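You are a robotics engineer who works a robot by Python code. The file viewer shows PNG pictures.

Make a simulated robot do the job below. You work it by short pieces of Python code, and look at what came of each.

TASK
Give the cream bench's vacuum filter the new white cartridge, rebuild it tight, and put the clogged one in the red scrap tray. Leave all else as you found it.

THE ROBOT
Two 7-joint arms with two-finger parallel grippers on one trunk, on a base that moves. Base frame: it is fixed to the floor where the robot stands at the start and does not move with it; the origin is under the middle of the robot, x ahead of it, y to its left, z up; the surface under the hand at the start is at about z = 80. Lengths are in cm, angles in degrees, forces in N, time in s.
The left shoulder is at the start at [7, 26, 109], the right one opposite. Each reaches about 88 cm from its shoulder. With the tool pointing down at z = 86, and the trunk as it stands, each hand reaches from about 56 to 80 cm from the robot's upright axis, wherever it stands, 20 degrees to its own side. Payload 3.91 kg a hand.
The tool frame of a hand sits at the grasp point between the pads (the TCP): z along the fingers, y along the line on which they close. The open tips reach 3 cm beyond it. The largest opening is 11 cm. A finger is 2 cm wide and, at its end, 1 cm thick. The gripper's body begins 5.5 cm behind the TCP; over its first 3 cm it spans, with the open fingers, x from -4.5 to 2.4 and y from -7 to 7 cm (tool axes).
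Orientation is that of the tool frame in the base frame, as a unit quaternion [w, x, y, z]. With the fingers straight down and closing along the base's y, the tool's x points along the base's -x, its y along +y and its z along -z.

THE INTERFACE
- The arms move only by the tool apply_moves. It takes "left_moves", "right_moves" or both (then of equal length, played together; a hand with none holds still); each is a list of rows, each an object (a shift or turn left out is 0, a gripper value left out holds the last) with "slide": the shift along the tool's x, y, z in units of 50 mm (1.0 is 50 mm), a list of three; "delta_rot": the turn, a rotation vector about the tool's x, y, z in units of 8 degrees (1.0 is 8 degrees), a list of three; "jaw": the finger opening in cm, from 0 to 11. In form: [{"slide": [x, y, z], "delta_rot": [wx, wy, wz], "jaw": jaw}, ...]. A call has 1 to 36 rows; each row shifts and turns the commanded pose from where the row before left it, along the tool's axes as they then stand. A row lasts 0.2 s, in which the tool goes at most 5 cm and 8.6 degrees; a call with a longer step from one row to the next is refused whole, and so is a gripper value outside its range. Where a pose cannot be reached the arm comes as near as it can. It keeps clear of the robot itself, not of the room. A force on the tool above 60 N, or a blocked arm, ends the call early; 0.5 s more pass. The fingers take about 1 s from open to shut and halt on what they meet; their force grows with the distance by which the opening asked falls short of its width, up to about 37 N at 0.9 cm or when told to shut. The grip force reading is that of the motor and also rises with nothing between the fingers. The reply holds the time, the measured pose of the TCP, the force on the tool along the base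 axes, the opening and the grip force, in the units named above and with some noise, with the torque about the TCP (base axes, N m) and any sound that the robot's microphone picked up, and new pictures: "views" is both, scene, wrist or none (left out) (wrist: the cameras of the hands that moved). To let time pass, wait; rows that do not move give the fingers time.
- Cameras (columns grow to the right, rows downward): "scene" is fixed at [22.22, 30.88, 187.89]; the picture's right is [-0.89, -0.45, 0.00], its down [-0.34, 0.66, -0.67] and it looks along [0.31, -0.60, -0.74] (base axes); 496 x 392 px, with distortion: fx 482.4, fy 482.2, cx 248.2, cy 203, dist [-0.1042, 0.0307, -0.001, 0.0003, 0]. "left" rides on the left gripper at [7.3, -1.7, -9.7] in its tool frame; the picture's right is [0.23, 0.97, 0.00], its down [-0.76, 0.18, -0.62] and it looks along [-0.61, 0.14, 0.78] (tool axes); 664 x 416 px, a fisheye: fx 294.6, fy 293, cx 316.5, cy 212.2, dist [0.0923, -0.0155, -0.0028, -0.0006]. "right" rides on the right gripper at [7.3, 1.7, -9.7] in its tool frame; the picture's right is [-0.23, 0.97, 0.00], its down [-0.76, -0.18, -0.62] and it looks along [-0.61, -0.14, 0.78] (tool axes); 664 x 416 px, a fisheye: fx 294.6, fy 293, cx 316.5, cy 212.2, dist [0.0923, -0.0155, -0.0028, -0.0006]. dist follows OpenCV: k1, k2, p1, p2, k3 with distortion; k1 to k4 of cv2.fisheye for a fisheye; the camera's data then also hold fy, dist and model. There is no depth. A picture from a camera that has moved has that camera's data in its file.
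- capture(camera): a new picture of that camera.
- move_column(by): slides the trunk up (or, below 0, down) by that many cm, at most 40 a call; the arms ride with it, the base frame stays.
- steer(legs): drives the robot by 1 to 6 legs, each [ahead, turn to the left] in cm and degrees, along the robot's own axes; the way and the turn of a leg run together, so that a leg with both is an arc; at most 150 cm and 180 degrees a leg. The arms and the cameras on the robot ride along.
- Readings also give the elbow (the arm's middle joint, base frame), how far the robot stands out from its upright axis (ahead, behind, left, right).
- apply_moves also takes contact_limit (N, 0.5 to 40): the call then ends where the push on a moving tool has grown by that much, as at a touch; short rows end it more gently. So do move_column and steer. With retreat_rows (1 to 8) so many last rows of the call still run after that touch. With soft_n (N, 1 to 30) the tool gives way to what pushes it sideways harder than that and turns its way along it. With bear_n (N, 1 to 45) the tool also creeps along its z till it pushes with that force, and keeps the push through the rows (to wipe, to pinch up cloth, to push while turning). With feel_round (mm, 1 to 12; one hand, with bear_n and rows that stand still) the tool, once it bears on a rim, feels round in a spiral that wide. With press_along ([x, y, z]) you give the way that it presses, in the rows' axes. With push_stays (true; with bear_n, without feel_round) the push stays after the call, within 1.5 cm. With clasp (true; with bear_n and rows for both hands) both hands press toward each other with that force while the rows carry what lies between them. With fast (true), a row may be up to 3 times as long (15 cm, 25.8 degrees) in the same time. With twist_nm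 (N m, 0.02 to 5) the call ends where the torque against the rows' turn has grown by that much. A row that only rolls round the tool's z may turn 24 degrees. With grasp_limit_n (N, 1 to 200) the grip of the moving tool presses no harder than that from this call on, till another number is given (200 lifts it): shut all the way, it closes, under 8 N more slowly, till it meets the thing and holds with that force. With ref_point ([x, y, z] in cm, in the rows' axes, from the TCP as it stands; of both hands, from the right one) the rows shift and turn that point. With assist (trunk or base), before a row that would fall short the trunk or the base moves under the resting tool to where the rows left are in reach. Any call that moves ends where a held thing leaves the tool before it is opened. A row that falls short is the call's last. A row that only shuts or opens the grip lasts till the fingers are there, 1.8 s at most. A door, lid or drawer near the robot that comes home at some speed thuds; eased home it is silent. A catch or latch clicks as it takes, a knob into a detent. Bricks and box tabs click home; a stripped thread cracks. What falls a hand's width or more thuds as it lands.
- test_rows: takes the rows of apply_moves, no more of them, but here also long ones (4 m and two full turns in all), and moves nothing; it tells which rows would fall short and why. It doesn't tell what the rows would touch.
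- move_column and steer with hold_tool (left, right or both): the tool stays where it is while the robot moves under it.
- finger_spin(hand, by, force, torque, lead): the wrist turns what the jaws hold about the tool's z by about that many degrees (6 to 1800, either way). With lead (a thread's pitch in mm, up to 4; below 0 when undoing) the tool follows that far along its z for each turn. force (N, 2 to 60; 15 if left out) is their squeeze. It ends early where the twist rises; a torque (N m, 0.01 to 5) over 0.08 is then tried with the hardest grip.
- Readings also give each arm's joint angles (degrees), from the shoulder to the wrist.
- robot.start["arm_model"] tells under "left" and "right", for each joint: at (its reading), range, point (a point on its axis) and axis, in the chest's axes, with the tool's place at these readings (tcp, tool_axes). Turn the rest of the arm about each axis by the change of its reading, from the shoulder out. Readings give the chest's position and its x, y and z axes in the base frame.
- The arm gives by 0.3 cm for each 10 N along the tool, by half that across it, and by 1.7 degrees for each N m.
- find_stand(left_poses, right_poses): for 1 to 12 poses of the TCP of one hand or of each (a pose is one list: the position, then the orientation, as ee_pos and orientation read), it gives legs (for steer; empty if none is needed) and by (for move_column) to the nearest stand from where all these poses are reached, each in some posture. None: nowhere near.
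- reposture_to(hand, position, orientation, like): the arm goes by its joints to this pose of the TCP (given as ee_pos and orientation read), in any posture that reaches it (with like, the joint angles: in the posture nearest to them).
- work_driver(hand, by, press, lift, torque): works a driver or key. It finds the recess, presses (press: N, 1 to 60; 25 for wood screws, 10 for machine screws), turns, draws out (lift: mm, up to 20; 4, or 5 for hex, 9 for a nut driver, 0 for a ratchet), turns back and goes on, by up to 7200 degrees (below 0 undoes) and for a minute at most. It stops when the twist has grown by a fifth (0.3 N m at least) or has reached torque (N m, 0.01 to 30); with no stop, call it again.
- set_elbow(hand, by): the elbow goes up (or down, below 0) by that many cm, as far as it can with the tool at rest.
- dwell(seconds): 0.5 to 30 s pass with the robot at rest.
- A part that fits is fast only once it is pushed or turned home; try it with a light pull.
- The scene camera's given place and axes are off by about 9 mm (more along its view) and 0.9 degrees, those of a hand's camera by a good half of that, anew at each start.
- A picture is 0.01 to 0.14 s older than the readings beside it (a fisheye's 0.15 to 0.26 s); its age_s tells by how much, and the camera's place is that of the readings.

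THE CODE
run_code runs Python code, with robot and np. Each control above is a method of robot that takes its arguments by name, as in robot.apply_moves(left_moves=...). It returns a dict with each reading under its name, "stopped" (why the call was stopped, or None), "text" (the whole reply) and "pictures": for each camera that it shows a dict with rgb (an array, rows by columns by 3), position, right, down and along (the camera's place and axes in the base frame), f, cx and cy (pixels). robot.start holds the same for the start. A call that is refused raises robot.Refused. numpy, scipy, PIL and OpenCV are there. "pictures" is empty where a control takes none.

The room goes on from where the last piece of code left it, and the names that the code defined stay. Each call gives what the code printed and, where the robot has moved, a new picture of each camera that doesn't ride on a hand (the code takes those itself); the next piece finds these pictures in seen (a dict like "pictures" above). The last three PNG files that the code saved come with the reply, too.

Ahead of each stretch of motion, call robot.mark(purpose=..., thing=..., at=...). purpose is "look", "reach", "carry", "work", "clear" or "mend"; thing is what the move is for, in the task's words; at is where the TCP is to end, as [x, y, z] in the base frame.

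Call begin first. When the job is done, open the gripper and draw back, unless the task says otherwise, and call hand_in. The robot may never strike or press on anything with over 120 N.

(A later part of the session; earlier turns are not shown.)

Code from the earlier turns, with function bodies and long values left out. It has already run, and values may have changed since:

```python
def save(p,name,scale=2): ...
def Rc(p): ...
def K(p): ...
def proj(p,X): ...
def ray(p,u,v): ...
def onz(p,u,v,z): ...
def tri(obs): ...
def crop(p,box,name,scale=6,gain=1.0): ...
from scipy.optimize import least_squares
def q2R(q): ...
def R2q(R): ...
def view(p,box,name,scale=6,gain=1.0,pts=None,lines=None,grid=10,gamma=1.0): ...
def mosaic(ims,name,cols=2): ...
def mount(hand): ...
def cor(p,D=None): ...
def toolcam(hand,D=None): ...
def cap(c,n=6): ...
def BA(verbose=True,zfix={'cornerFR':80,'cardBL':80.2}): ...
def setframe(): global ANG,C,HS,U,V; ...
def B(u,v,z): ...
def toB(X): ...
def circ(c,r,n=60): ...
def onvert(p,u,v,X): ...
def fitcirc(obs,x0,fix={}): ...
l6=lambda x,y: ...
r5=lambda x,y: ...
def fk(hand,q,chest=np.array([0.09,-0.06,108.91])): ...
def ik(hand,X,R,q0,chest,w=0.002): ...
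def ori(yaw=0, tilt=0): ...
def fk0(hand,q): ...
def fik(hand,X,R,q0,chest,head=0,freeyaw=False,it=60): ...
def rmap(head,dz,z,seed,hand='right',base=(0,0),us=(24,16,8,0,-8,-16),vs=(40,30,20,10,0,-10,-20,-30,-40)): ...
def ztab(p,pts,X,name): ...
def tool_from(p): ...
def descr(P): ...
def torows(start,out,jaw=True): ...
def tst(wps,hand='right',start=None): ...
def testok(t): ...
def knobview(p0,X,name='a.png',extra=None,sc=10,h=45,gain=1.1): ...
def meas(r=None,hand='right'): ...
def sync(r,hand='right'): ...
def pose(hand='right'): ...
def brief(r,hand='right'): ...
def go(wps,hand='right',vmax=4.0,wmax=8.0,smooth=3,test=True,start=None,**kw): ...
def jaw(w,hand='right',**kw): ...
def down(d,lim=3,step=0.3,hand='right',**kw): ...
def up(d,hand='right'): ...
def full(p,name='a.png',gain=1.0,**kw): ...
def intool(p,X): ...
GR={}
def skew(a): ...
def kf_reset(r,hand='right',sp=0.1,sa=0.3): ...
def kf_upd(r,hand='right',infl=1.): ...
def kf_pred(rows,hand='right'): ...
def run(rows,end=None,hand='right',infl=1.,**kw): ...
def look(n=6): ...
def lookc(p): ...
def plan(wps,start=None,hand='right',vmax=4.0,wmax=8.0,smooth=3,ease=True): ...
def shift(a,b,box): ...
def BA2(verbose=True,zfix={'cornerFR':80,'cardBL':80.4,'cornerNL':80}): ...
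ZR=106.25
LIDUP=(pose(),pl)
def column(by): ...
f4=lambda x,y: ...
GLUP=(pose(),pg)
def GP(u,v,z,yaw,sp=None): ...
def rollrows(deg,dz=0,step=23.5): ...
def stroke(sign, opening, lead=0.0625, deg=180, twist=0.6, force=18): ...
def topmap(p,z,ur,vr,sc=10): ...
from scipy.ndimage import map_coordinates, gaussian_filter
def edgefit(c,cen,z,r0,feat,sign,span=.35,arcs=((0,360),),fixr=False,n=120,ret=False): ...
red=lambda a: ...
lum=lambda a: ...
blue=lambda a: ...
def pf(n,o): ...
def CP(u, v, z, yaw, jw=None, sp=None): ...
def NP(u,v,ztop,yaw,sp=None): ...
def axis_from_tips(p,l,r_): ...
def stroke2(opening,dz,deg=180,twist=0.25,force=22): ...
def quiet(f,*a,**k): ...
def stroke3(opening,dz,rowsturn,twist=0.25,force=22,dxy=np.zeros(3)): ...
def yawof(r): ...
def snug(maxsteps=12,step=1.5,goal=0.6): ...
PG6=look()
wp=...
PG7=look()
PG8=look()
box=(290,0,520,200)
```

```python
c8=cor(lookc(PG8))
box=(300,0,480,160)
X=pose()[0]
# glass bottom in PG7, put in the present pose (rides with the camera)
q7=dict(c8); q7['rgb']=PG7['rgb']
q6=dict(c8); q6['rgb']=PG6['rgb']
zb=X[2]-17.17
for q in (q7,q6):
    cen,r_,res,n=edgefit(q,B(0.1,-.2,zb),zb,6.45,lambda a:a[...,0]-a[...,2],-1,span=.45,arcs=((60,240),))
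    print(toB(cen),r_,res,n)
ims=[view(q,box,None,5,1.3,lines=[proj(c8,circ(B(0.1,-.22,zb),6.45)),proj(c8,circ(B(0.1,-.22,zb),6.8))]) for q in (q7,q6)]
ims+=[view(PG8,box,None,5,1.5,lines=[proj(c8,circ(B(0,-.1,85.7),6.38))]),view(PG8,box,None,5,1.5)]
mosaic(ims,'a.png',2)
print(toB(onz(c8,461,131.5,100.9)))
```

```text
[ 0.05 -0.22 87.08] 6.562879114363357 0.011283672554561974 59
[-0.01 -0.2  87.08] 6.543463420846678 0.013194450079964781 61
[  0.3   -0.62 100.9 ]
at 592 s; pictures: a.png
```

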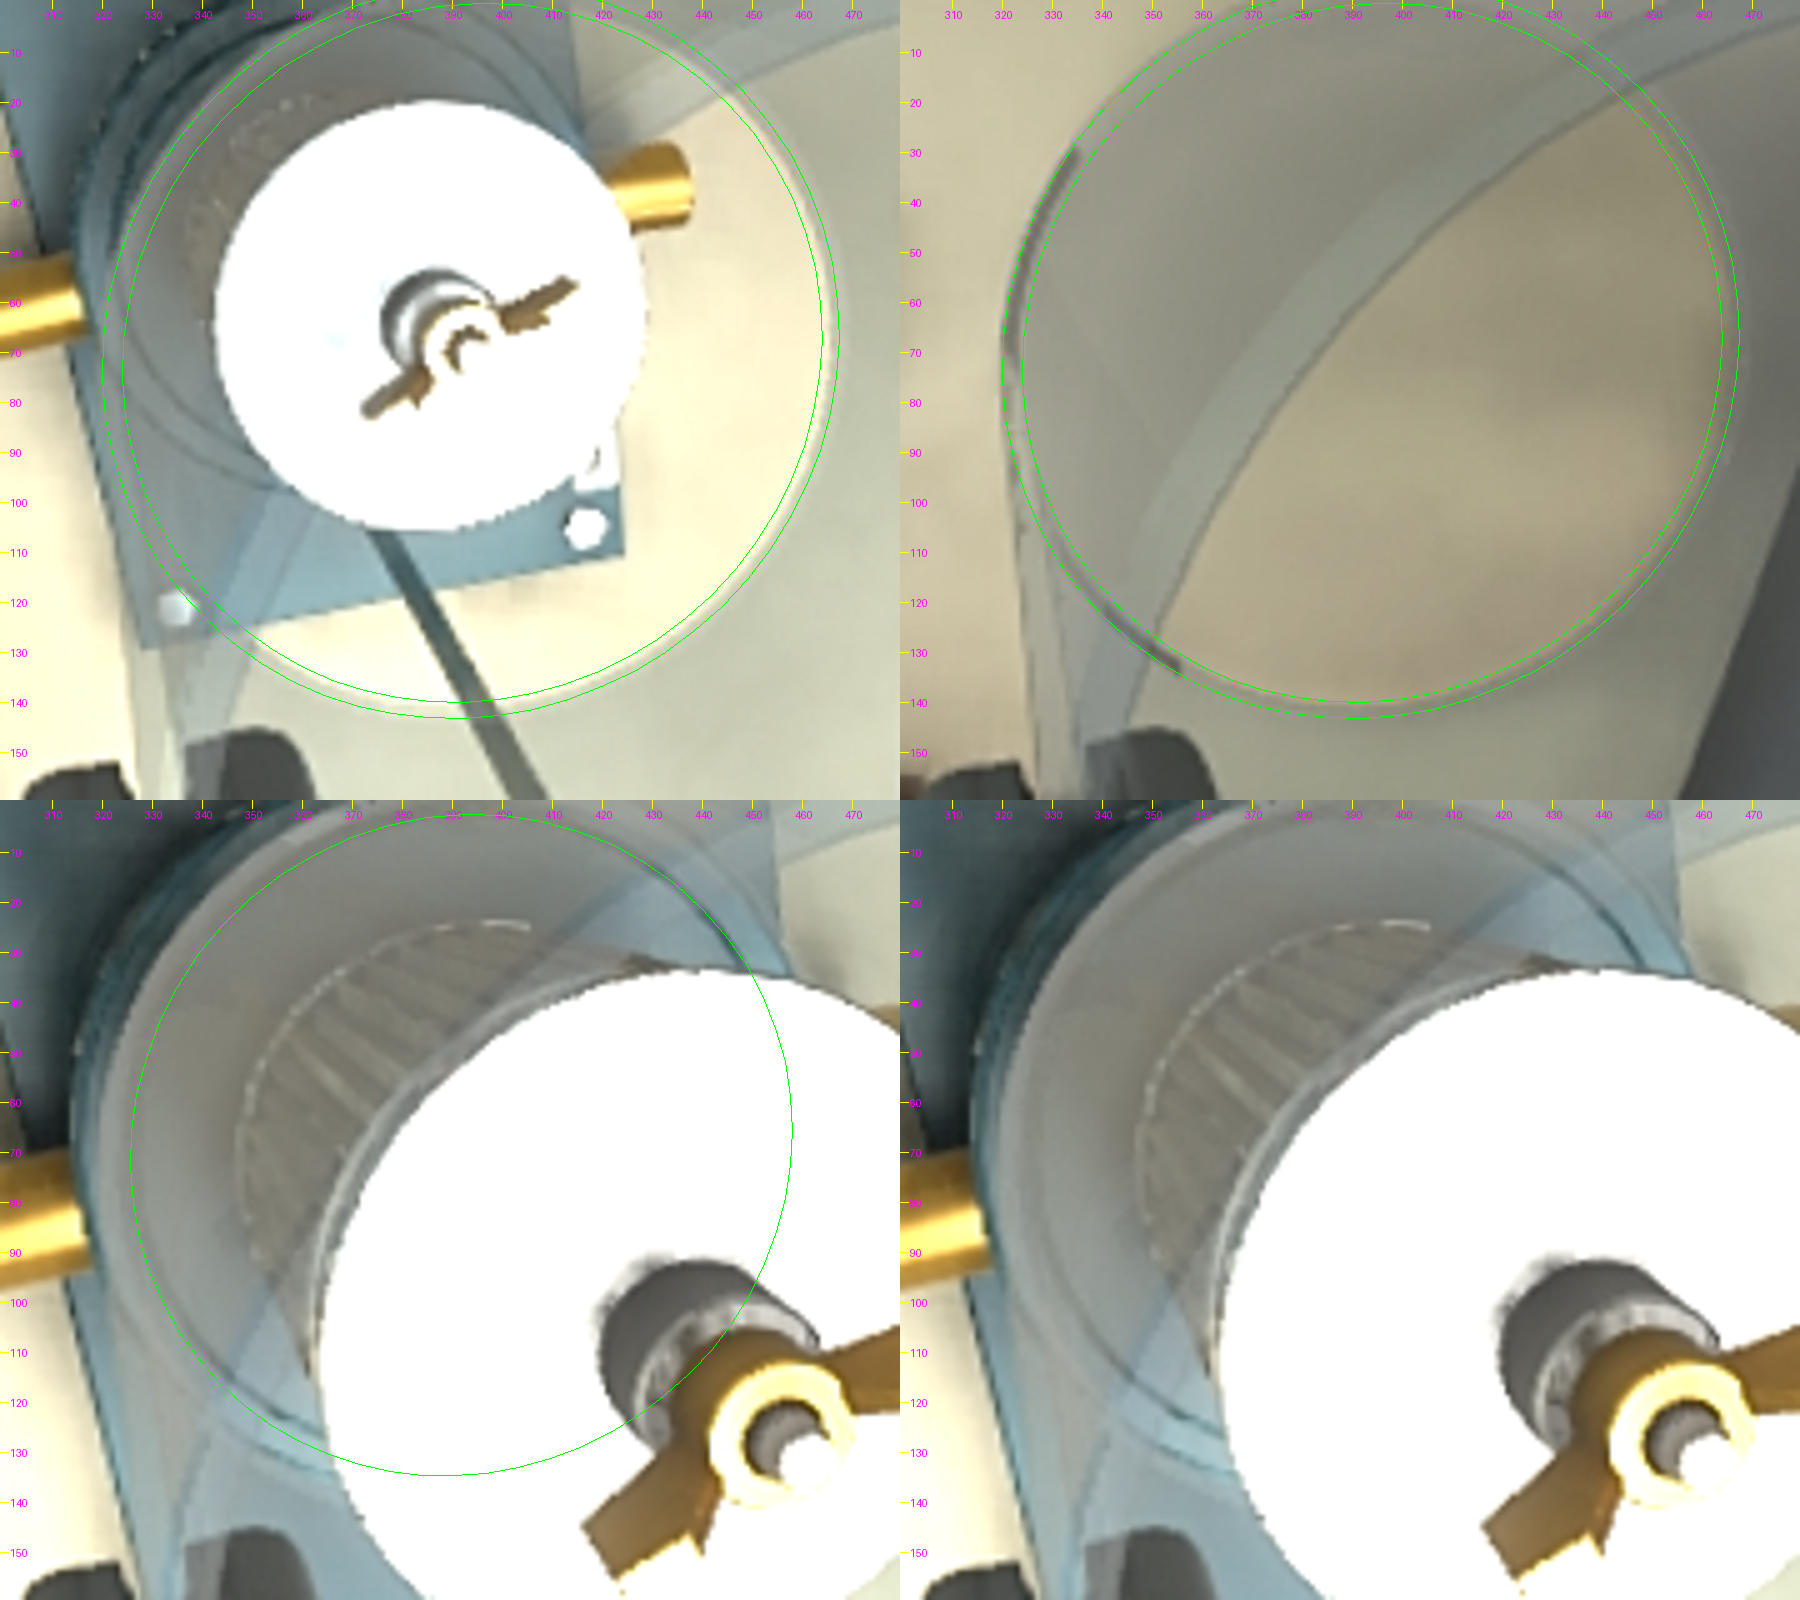

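```python
def ridgefit(c,cen,z,r0,arcs,span=.4,fixr=False):
    F=c['rgb'].astype(float).mean(2); cen=np.array([cen[0],cen[1],z]); r=r0
    an=np.radians([a for a in np.arange(0,360,2) if any((a-lo)%360<=hi-lo for lo,hi in arcs)])
    dirs=np.cos(an)[:,None]*U+np.sin(an)[:,None]*V
    for it in range(3):
        rs=r+np.linspace(-span,span,81)
        Xs=cen+rs[None,:,None]*dirs[:,None,:]; uv=proj(c,Xs)
        val=map_coordinates(F,[uv[...,1],uv[...,0]],order=3,mode='nearest')
        g=gaussian_filter(val,(1,6*.4/span),order=(0,2))
        k=g.argmax(1); ok=(k>1)&(k<79)
        P_=Xs[np.arange(len(an)),k][ok]
        s=least_squares(lambda x:np.hypot(*(P_[:,:2]-x[:2]).T)-(r0 if fixr else x[2]),[cen[0],cen[1],r],loss='cauchy',f_scale=.03)
        cen[:2]=s.x[:2]; r=r0 if fixr else s.x[2]; span=max(span*.7,.2)
    return cen,r,np.median(np.abs(s.fun)),P_
ims=[]
for nm,pp,dz in (('now',PG8,0),('up',GLUP[1],0.03),('situ',GR['glass'][1],-2.48)):
    q=dict(c8); q['rgb']=pp['rgb']; q['position']=c8['position']+[0,0,dz]
    cen,r_,res,P_=ridgefit(q,B(0,-.2,0),85.7,6.25,((-135,-100),(-20,70)))
    print(nm,toB(cen),r_,res)
    cen2,r2,res,n=edgefit(q,B(0,-.2,0),97.0,4.6,lambda a:a.mean(2),-1,span=.8)
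    print('   cap',toB(cen2),r2,res)
    ims.append(view(pp,box,None,5,1.6,pts=proj(q,P_)[::2]))
ims.append(view(GR['glass'][1],box,None,5,1.6))
mosaic(ims,'a.png',2)
```

```text
now [ 0.01 -0.3  85.7 ] 6.23148207597242 0.012399032455572723
   cap [ 0.1  -0.33 97.  ] 4.442796463418158 0.011145058320567003
up [ 0.06 -0.23 85.7 ] 6.269917029158561 0.014642510621262872
   cap [ 0.02 -0.09 97.  ] 4.506792477447021 0.010749991468265385
situ [ 0.2  -0.31 85.7 ] 6.2178867214211815 0.011270926363777356
   cap [ 0.17 -0.24 97.  ] 4.444080856267452 0.010626859673024569
at 592 s; pictures: a.png
```

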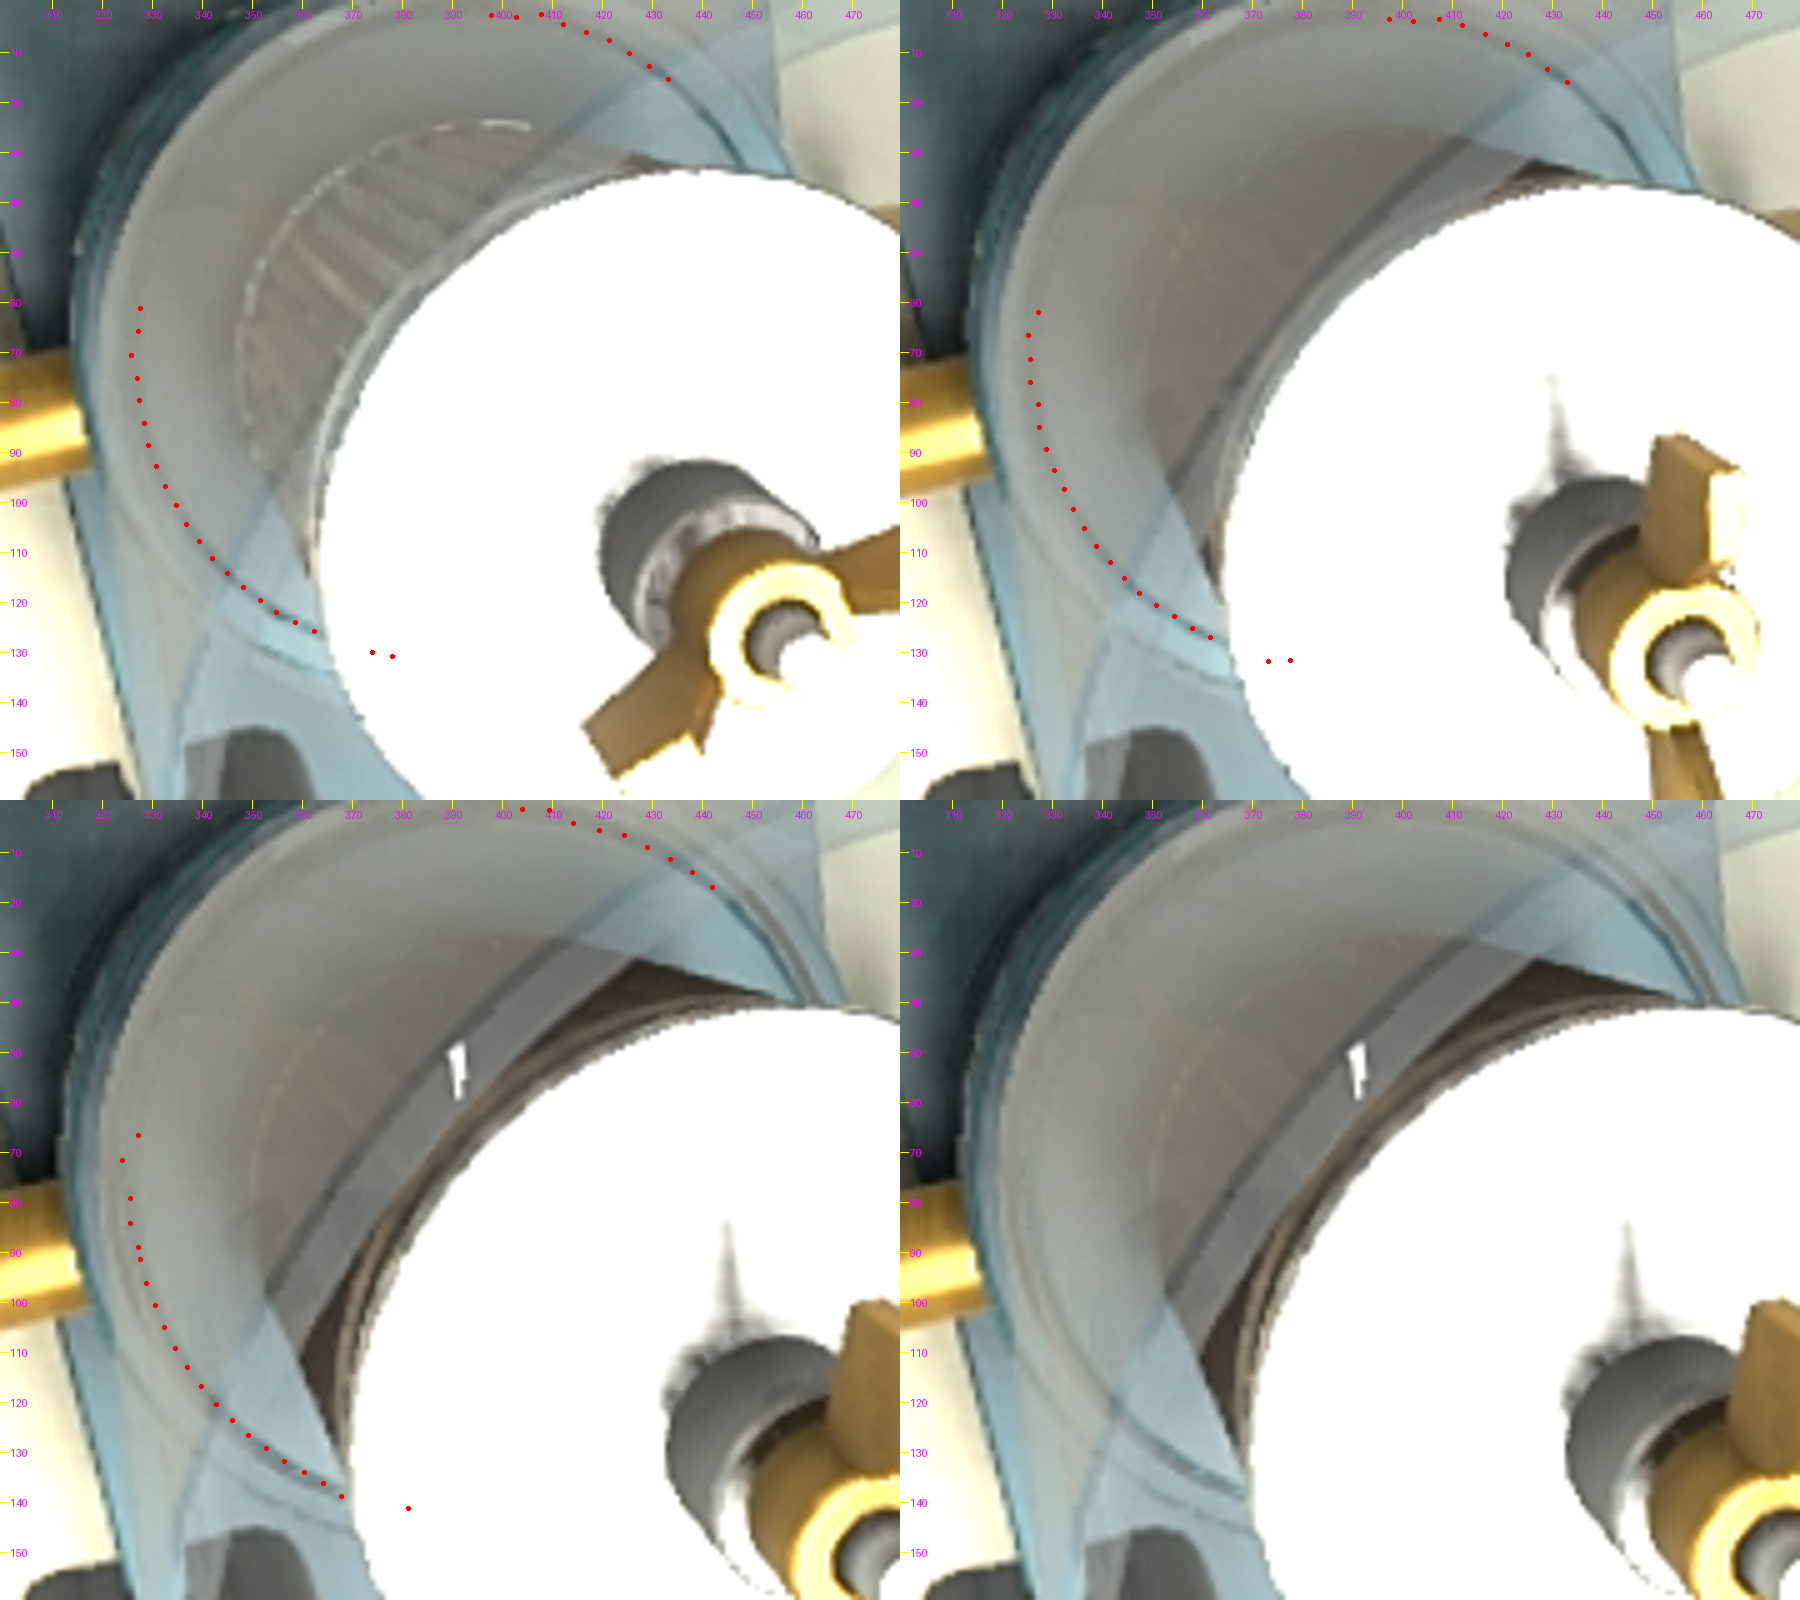

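```python
r=go([(B(6.70,-0.30,103.4),ori(90))],vmax=0.6,test=False)
r=down(2.2,4,0.2)
PG9=look()
mosaic([view(PG9,(290,0,664,300),None,2,1.4),view(GR['glass'][1],(290,0,664,300),None,2,1.4),view(PG9,box,None,4,1.6),view(GR['glass'][1],box,None,4,1.6)],'a.png',2)
```

```text
t 593.1 B[  6.74  -0.32 103.42] yaw 90.0 zaxis [ 0. -0.] | cap [  6.85  -0.35 103.52] ee [  6.83  -0.41 103.48] 
    F [-0.38  0.82 -3.9 ] M [-0.03 -0.26  0.04] grip 0.46 37.4 q [-16. 126.  11. 118. -65.  26.  78.] chest 115.73
    innov [ 0.14 -0.08  0.1 ] [-0.22  0.   -0.04]
t 595.6 B[  6.75  -0.26 102.01] yaw 90.0 zaxis [ 0. -0.] | cap [  6.76  -0.16 102.04] ee [  6.75  -0.15 101.99] 
    F [ 0.5   1.01 -1.5 ] M [-0.07 -0.02  0.01] grip 0.46 37.6 q [-18. 126.  11. 119. -64.  24.  78.] chest 115.73
   >> stopped in row 10 (right hand): the force on the tool changed by as much as was asked; the commanded pose now lies on the row's line, as far along as the tool got ["stopped in row 10 (right hand): the force on the tool changed by as much as was asked; the commanded pose now lies on the row's line, as far along as the tool got"]
    innov [0.02 0.16 0.59] [-0.12  0.04 -0.02]
at 596 s; pictures: scene, a.png
```

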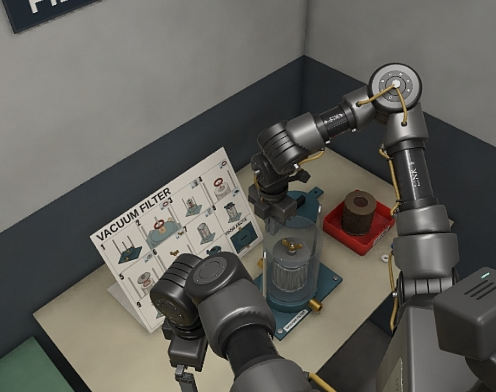

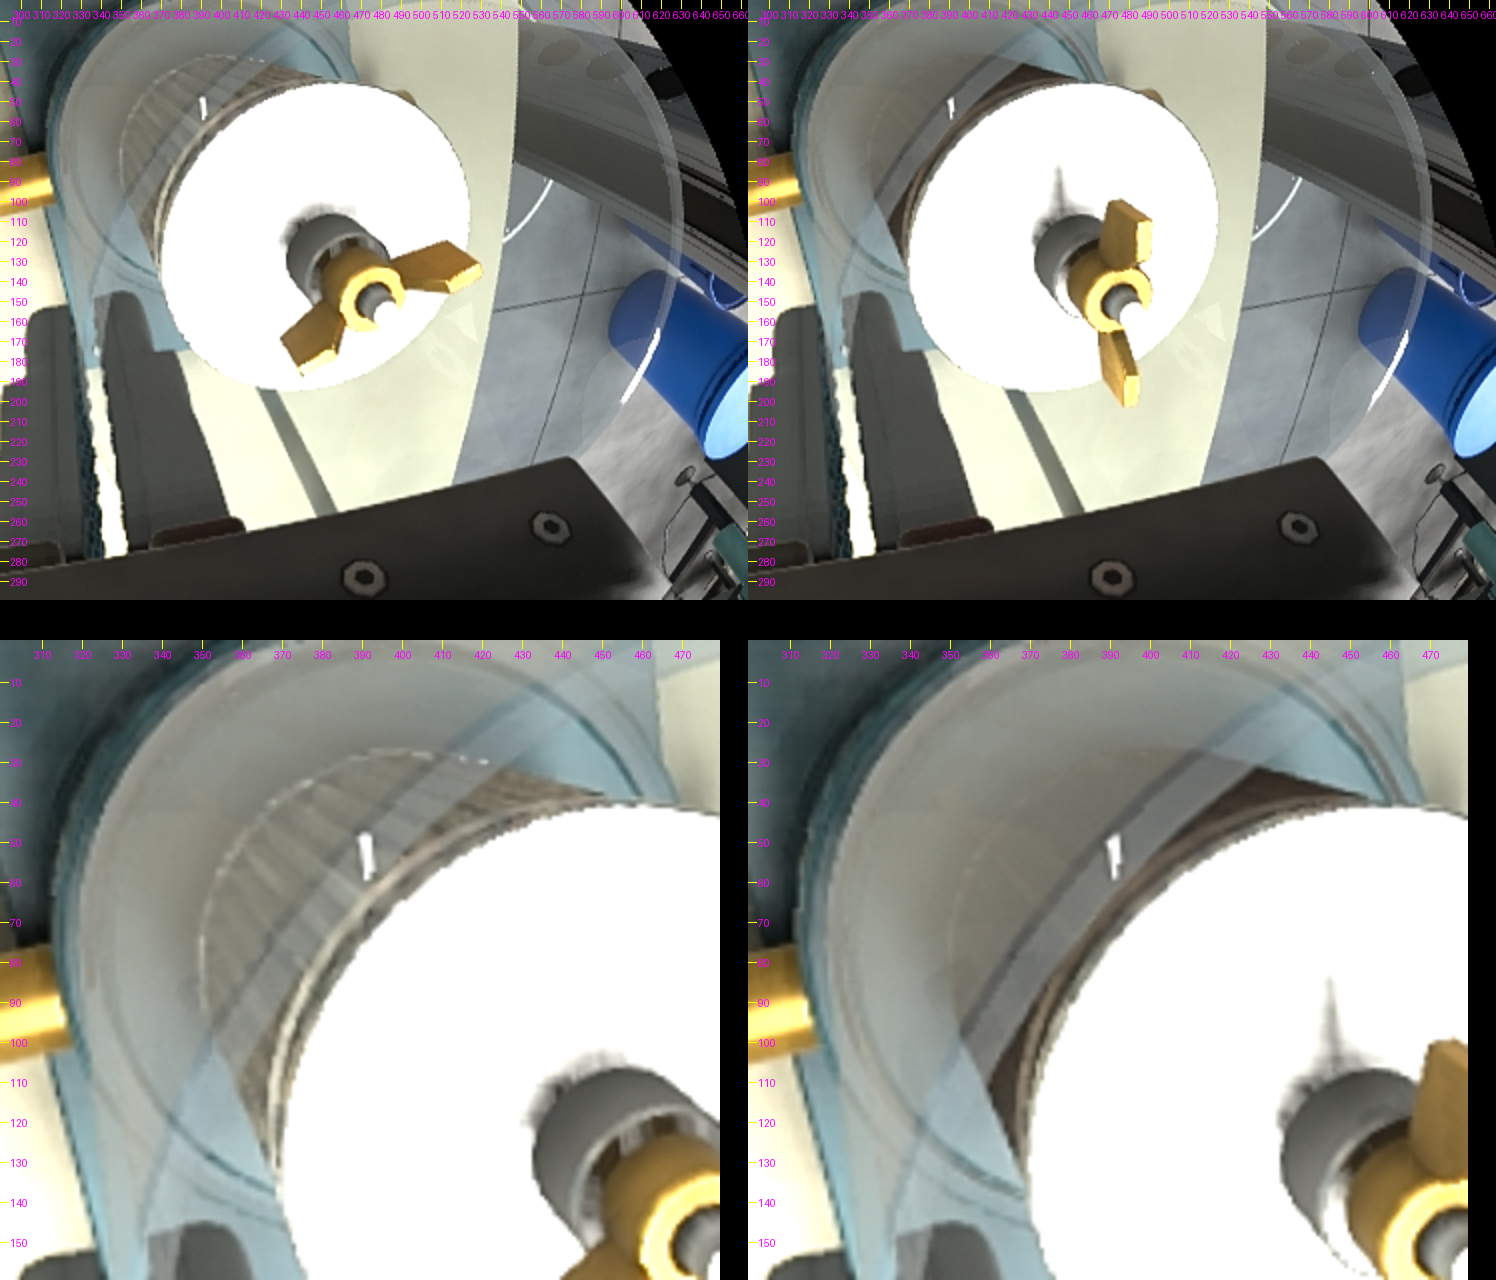

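```python
r=run([{'slide':[0,0,0.1/5]}]*2)
PG10=look()
robot.mark(purpose='clear',thing='glass',at=B(6.74,-0.26,107).tolist())
r=jaw(2.2)
PG11=look()
mosaic([view(PG10,(290,0,664,300),None,2,1.4),view(PG11,(290,0,664,300),None,2,1.4),view(GR['glass'][1],(290,0,664,300),None,2,1.4),view(GR['glass'][0],(290,0,664,300),None,2,1.4) if isinstance(GR['glass'][0],dict) and 'rgb' in GR['glass'][0] else view(PG9,(290,0,664,300),None,2,1.4)],'a.png',2)
wp=[(B(6.74,-.26,107.5),ori(90)),(B(9,-6,111),ori(110)),(B(15,-18,105),ori(160)),(B(17.34,-22.91,95),ori(180)),(B(17.34,-22.91,84.9),ori(180))]
t=tst(wp)
```

```text
t 596.3 B[  6.75  -0.23 101.91] yaw 90.0 zaxis [ 0. -0.] | cap [  6.76  -0.15 102.03] ee [  6.75  -0.13 101.98] 
    F [ 2.25 -1.03  4.2 ] M [ 0.23 -0.18 -0.05] grip 0.46 37.1 q [-18. 126.  12. 119. -64.  24.  78.] chest 115.74
    innov [0.01 0.12 0.2 ] [-0.16  0.11  0.04]
t 597.8 B[  6.76  -0.21 101.91] yaw 90.0 zaxis [ 0. -0.] | cap [  6.76  -0.09 101.87] ee [  6.8   -0.23 101.95] 
    F [ 0.03  0.35 -0.76] M [ 0.02 -0.02  0.  ] grip 2.15 0.1 q [-18. 126.  11. 119. -64.  24.  78.] chest 115.73
    innov [ 0.03  0.07 -0.  ] [-0.15  0.12 -0.04]
{'stopped': None, 'text': 'every row is in reach', 'every row is in reach': ''}
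at 598 s; pictures: scene, a.png
```

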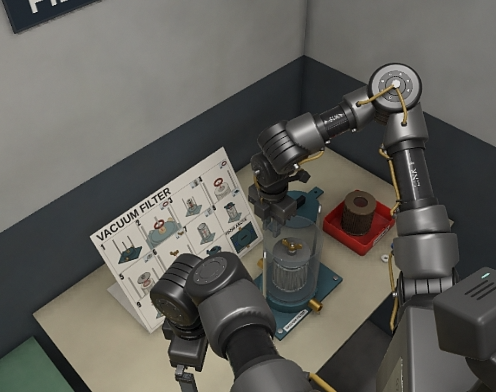

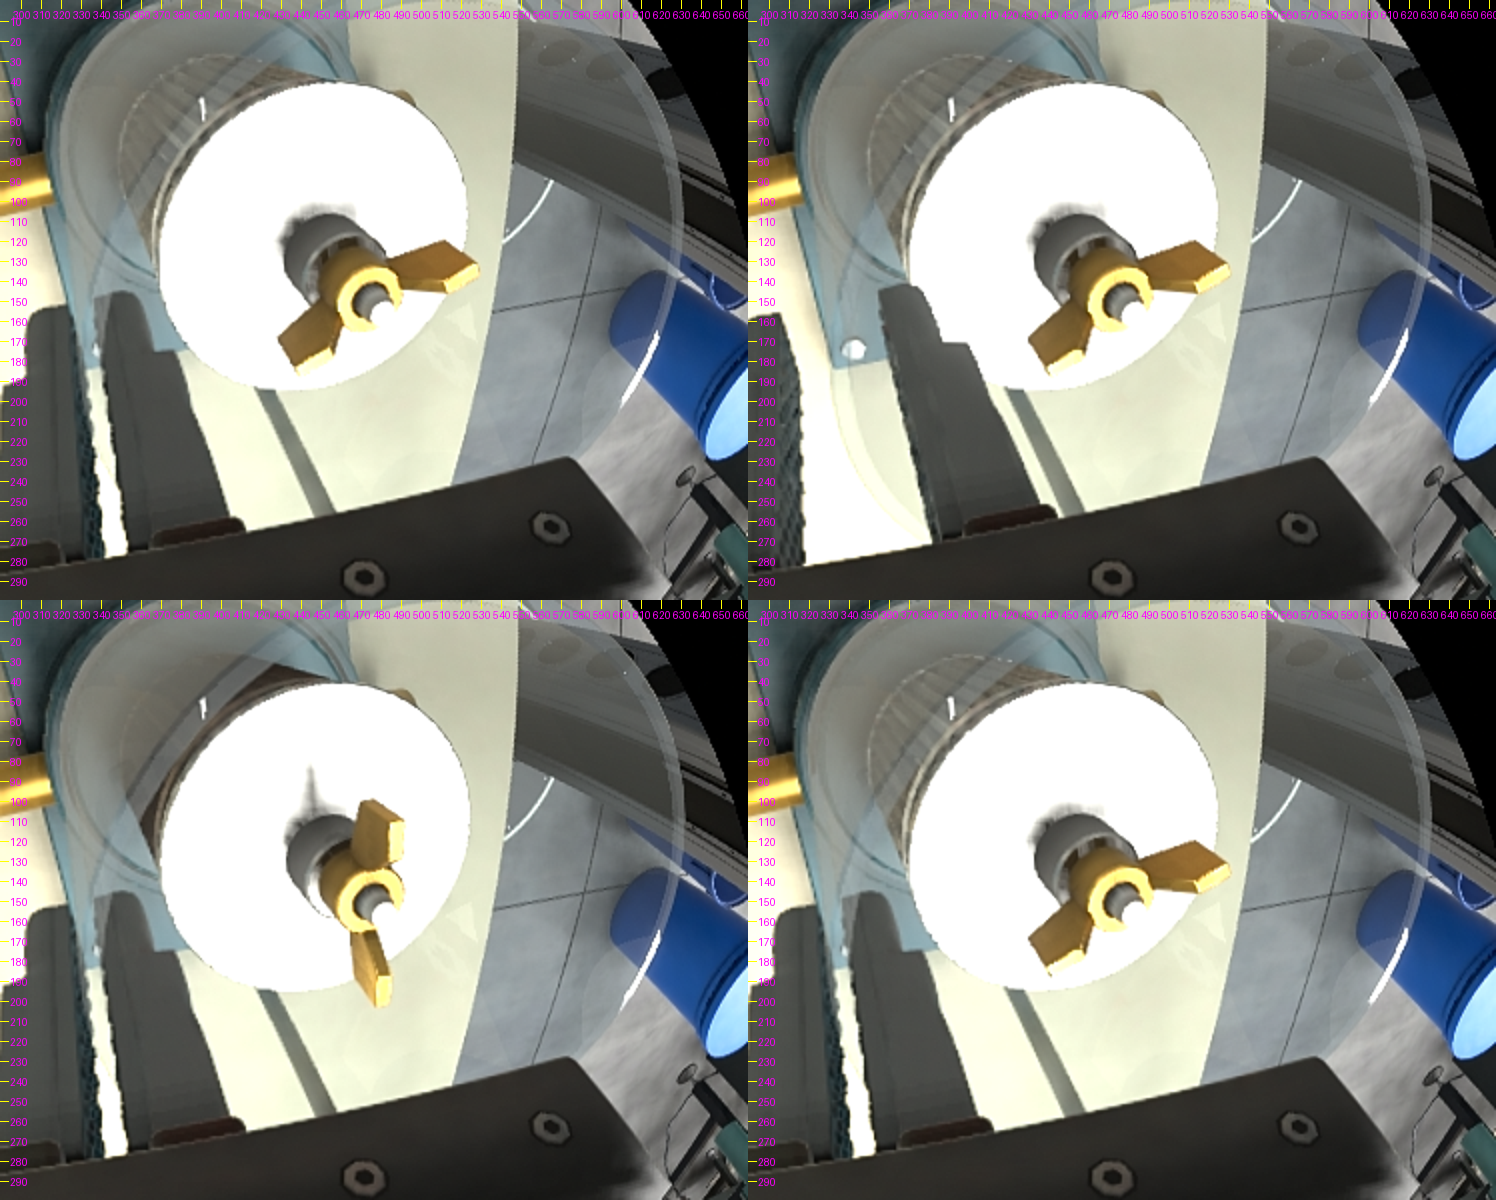

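```python
robot.mark(purpose='reach',thing='lid',at=B(17.34,-22.91,84.9).tolist())
wp=[(B(6.74,-.22,107.8),ori(90),2.2),(B(9,-6,111),ori(110),3.5),(B(15,-18,105),ori(160),8.4),(B(17.34,-22.91,95),ori(180),8.4),(B(17.34,-22.91,89.6),ori(180),8.4)]
r=go(wp,vmax=3.6)
PL1=look(); full(PL1,'now.png')
c=cor(lookc(PL1))
print(edgefit(c,B(17.34,-22.91,0),81.2,7.3,lambda a:a[...,0]-a[...,2],1,span=.7,arcs=((-60,60),)))
s=cap('scene',4); view(s,(230,170,420,340),'b.png',6,1.3)
```

```text
t 601.7 B[ 17.34 -22.94  89.52] yaw 180.0 zaxis [-0.  0.] | cap [ 17.32 -23.04  89.34] ee [ 17.42 -23.09  89.41] 
    F [-0.1  0.6 -0.2] M [ 0.01  0.03 -0.03] grip 8.37 0.0 q [-30. 116. -17.  78. -45.  31. -51.] chest 115.73
    innov [ 0.03 -0.16 -0.22] [0.14 0.16 0.01]
(array([ 53.55, -61.77,  81.2 ]), np.float64(7.541346946738891), np.float64(0.010372906892250011), np.int64(40))
at 602 s; pictures: scene, now.png, b.png
```

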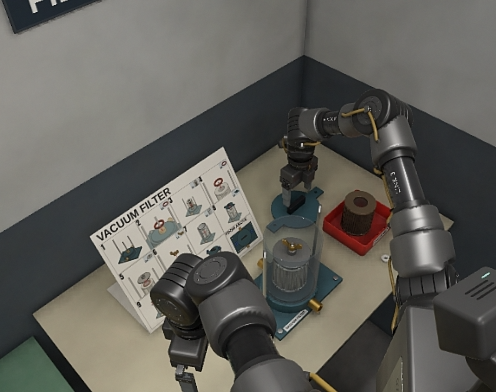

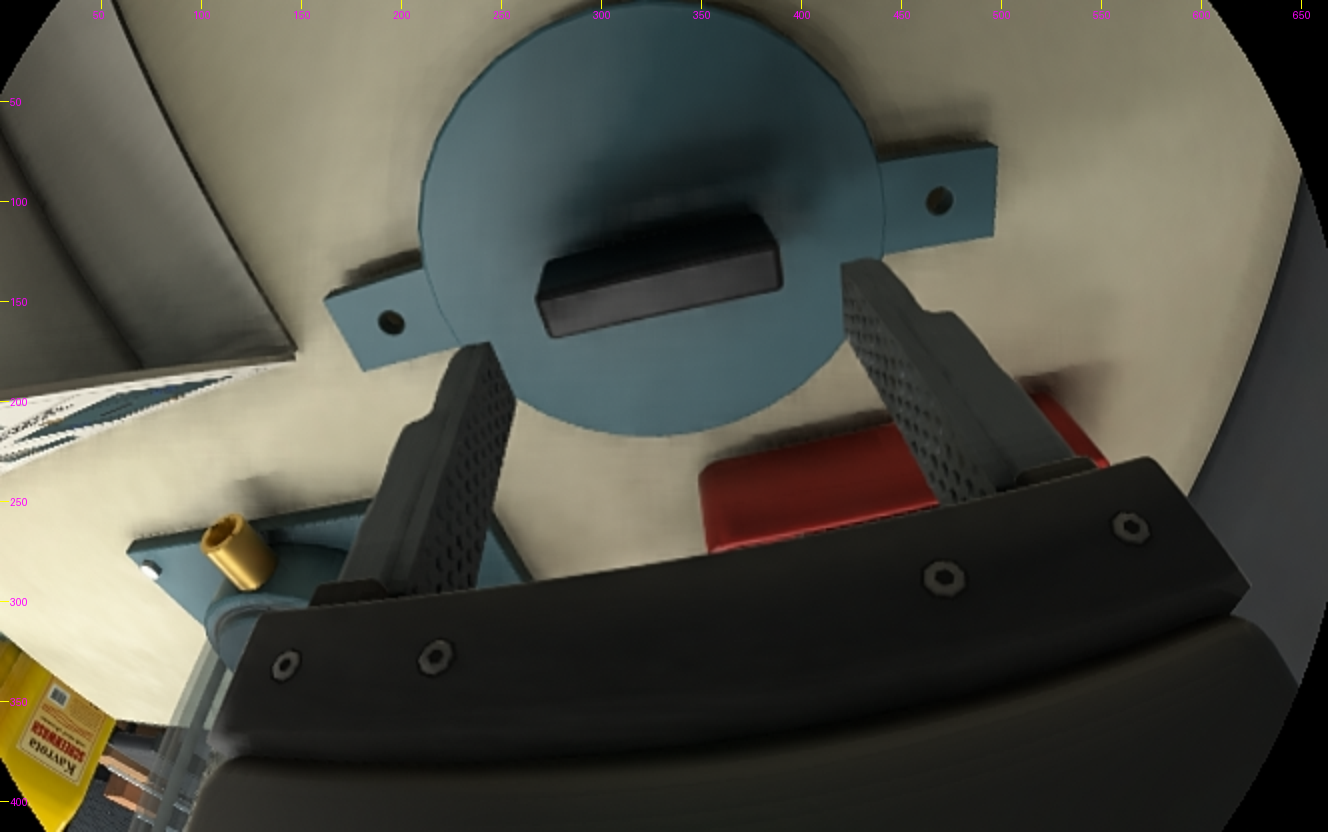

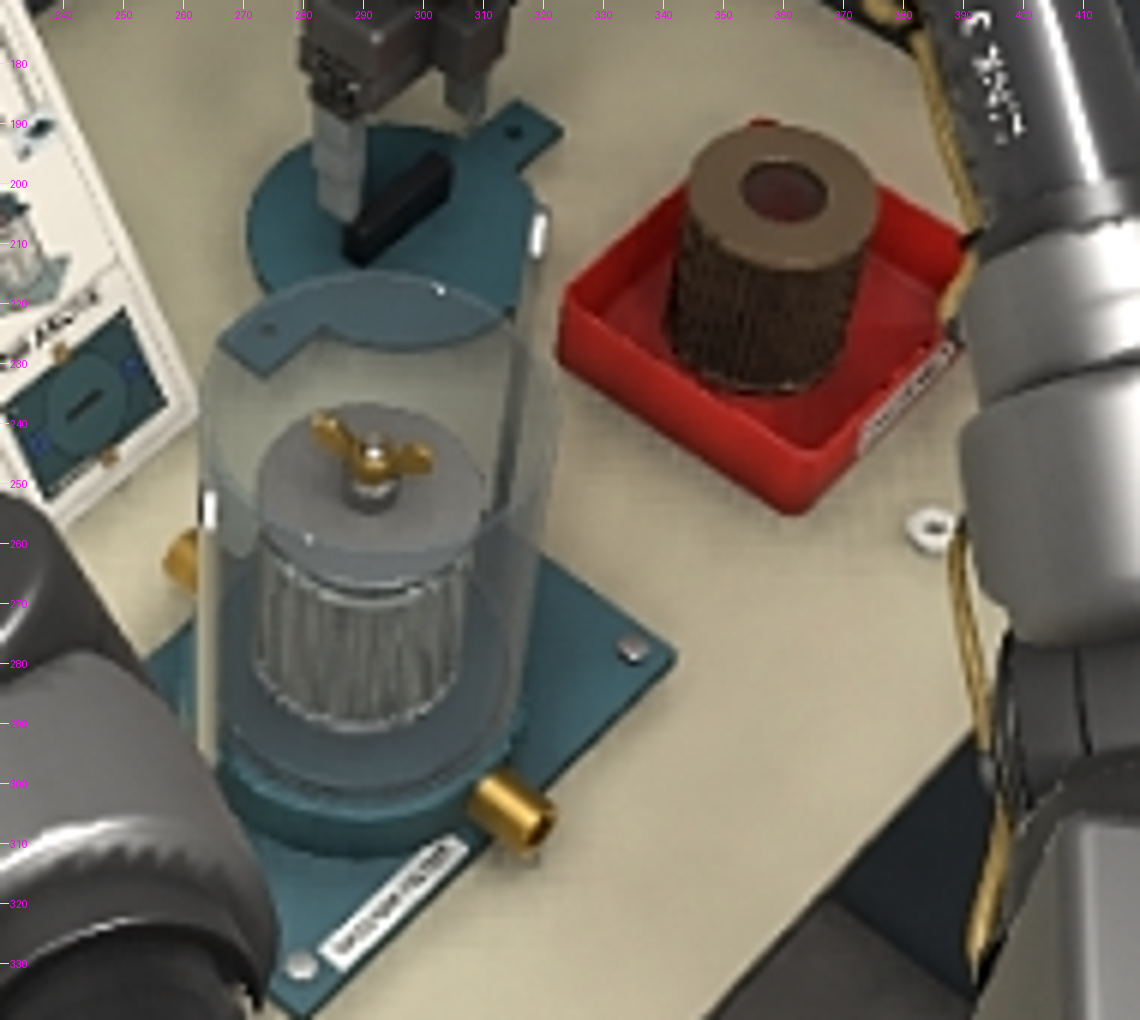

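```python
def holefit(p,c,px,z,r0=.47):
    X=onz(c,*px,z)
    cen,r_,res,n=edgefit(dict(c,rgb=p['rgb']),X,z,r0,lambda a:a[...,2],0,span=.2)
    return cen,r_
def lidholes(p,c,l,r_):
    z=least_squares(lambda z:np.linalg.norm(onz(c,*l,z[0])-onz(c,*r_,z[0]))-2*HS,[pose()[0][2]-5]).x[0]
    (a,ra),(b,rb)=holefit(p,c,l,z),holefit(p,c,r_,z)
    la,lb=proj(c,a),proj(c,b)
    z=least_squares(lambda z:np.linalg.norm(onz(c,*la,z[0])-onz(c,*lb,z[0]))-2*HS,[z]).x[0]
    a,b=onz(c,*la,z),onz(c,*lb,z); d=toB(a)-toB(b)
    print('px',la,lb,'r',round(ra,3),round(rb,3),'L',toB(a),'R',toB(b),'mid',toB((a+b)/2),'ang',np.degrees(np.arctan2(-d[0],d[1])).round(2))
    return a,b
a,b=lidholes(PL1,c,(195.5,160.7),(469,100))
# reference: lid held, put in the present pose
for pp in (GR['lid'][1],LIDUP[1]):
    lidholes(pp,c,(171,199.5),(510,128))
print(toB(pose()[0]))
mosaic([view(GR['lid'][1],(100,0,600,300),None,2,1.3),view(LIDUP[1],(100,0,600,300),None,2,1.3)],'a.png',1)
```

```text
px [195.19 160.95] [469.27 100.17] r 0.49 0.485 L [ 17.29 -13.45  81.19] R [ 17.28 -32.21  81.19] mid [ 17.29 -22.83  81.19] ang -0.05
px [170.67 200.15] [510.64 128.56] r 0.502 0.514 L [ 17.35 -13.56  85.96] R [ 17.32 -32.33  85.96] mid [ 17.33 -22.94  85.96] ang -0.08
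px [170.79 199.94] [510.26 128.49] r 0.488 0.495 L [ 17.34 -13.56  85.93] R [ 17.31 -32.32  85.93] mid [ 17.33 -22.94  85.93] ang -0.09
[ 17.34 -22.94  89.52]
at 602 s; pictures: a.png
```

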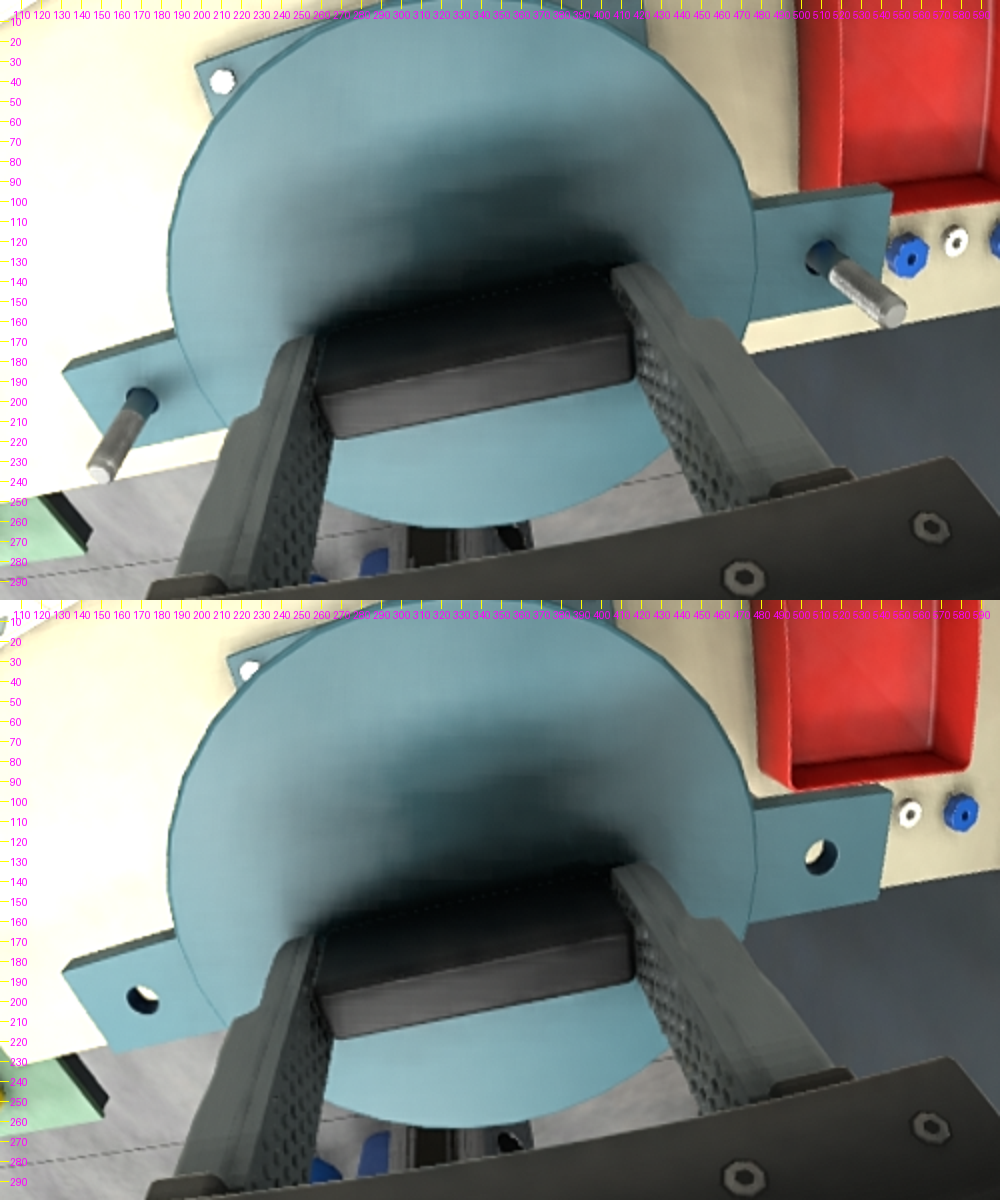

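```python
r=go([(B(17.30,-22.83,87.5),ori(180)),(B(17.30,-22.83,84.85),ori(180))],vmax=1.4)
r=jaw(0,grasp_limit_n=200)
PL2=look(); c=cor(lookc(PL2))
lidholes(PL2,c,(171,199.5),(510,128)); print(toB(pose()[0]))
view(PL2,(100,0,600,300),'a.png',2,1.3)
wp=[(B(17.3,-22.85,98),ori(180)),(B(14,-18,110),ori(180)),(B(6,-5,113),ori(180)),(B(3.6,-0.1,112.3),ori(180))]
t=tst(wp)
```

```text
t 603.3 B[ 17.3  -22.86  84.82] yaw 180.0 zaxis [-0. -0.] | cap [ 17.23 -22.9   84.75] ee [ 17.41 -22.98  84.76] 
    F [ 0.54  0.29 -0.8 ] M [ 0.02  0.01 -0.01] grip 8.37 0.0 q [-39. 113. -12.  77. -40.  28. -49.] chest 115.73
    innov [ 0.02 -0.11 -0.09] [ 0.02  0.15 -0.07]
t 604.7 B[ 17.3  -22.88  84.8 ] yaw 180.0 zaxis [-0. -0.] | cap [ 17.21 -22.92  84.72] ee [ 17.38 -23.01  84.73] 
    F [ 0.11 -0.02 -0.13] M [0.2  0.09 0.04] grip 6.99 36.9 q [-39. 113. -12.  77. -40.  28. -49.] chest 115.73
    innov [-0.01 -0.11 -0.1 ] [0.01 0.13 0.07]
px [169.65 201.5 ] [512.15 129.32] r 0.495 0.495 L [ 17.32 -13.51  81.39] R [ 17.29 -32.27  81.39] mid [ 17.31 -22.89  81.39] ang -0.08
[ 17.3  -22.88  84.8 ]
{'stopped': None, 'text': 'every row is in reach', 'every row is in reach': ''}
at 605 s; pictures: scene, a.png
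```

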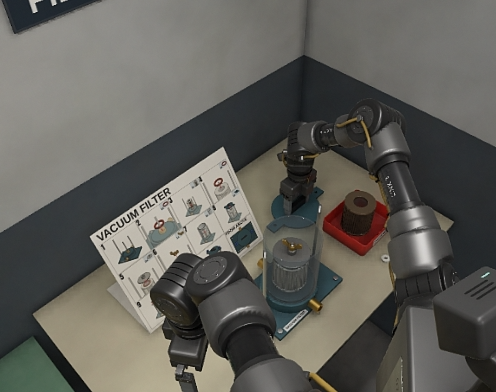

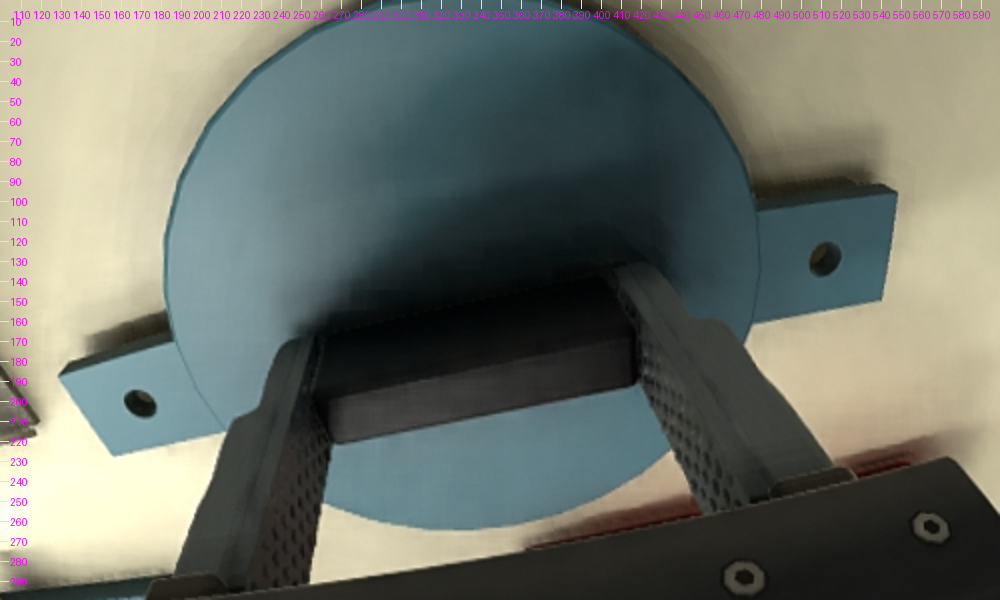

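```python
robot.mark(purpose='carry',thing='lid',at=B(0,-0.12,106.5).tolist())
wp=[(B(17.3,-22.87,98),ori(180)),(B(13,-19,111),ori(180)),(B(6.5,-5,112.8),ori(180)),(B(3.6,-0.12,111.6),ori(180))]
r=go(wp,vmax=3.4)
PL3=look(); c=cor(lookc(PL3))
view(PL3,(80,60,620,320),'a.png',3,1.2,pts=[proj(c,B(0,-.1+HS,ZR)),proj(c,B(0,-.1-HS,ZR))])
a,b=lidholes(PL3,c,(170,201),(512,129))
```

```text
t 608.7 B[  3.56  -0.15 111.56] yaw -180.0 zaxis [ 0. -0.] | cap [  3.52  -0.29 111.44] ee [  3.46  -0.16 111.46] 
    F [-0.13 -0.25 -5.3 ] M [ 0.    0.02 -0.04] grip 6.99 36.6 q [ -4. 135.   8. 120. -65.  39. -11.] chest 115.58
    innov [-0.11 -0.1  -0.15] [ 0.03  0.13 -0.  ]
px [169.7  201.38] [512.28 129.06] r 0.487 0.487 L [  3.59   9.22 108.15] R [  3.58  -9.54 108.15] mid [  3.58  -0.16 108.15] ang -0.02
at 609 s; pictures: scene, a.png
```

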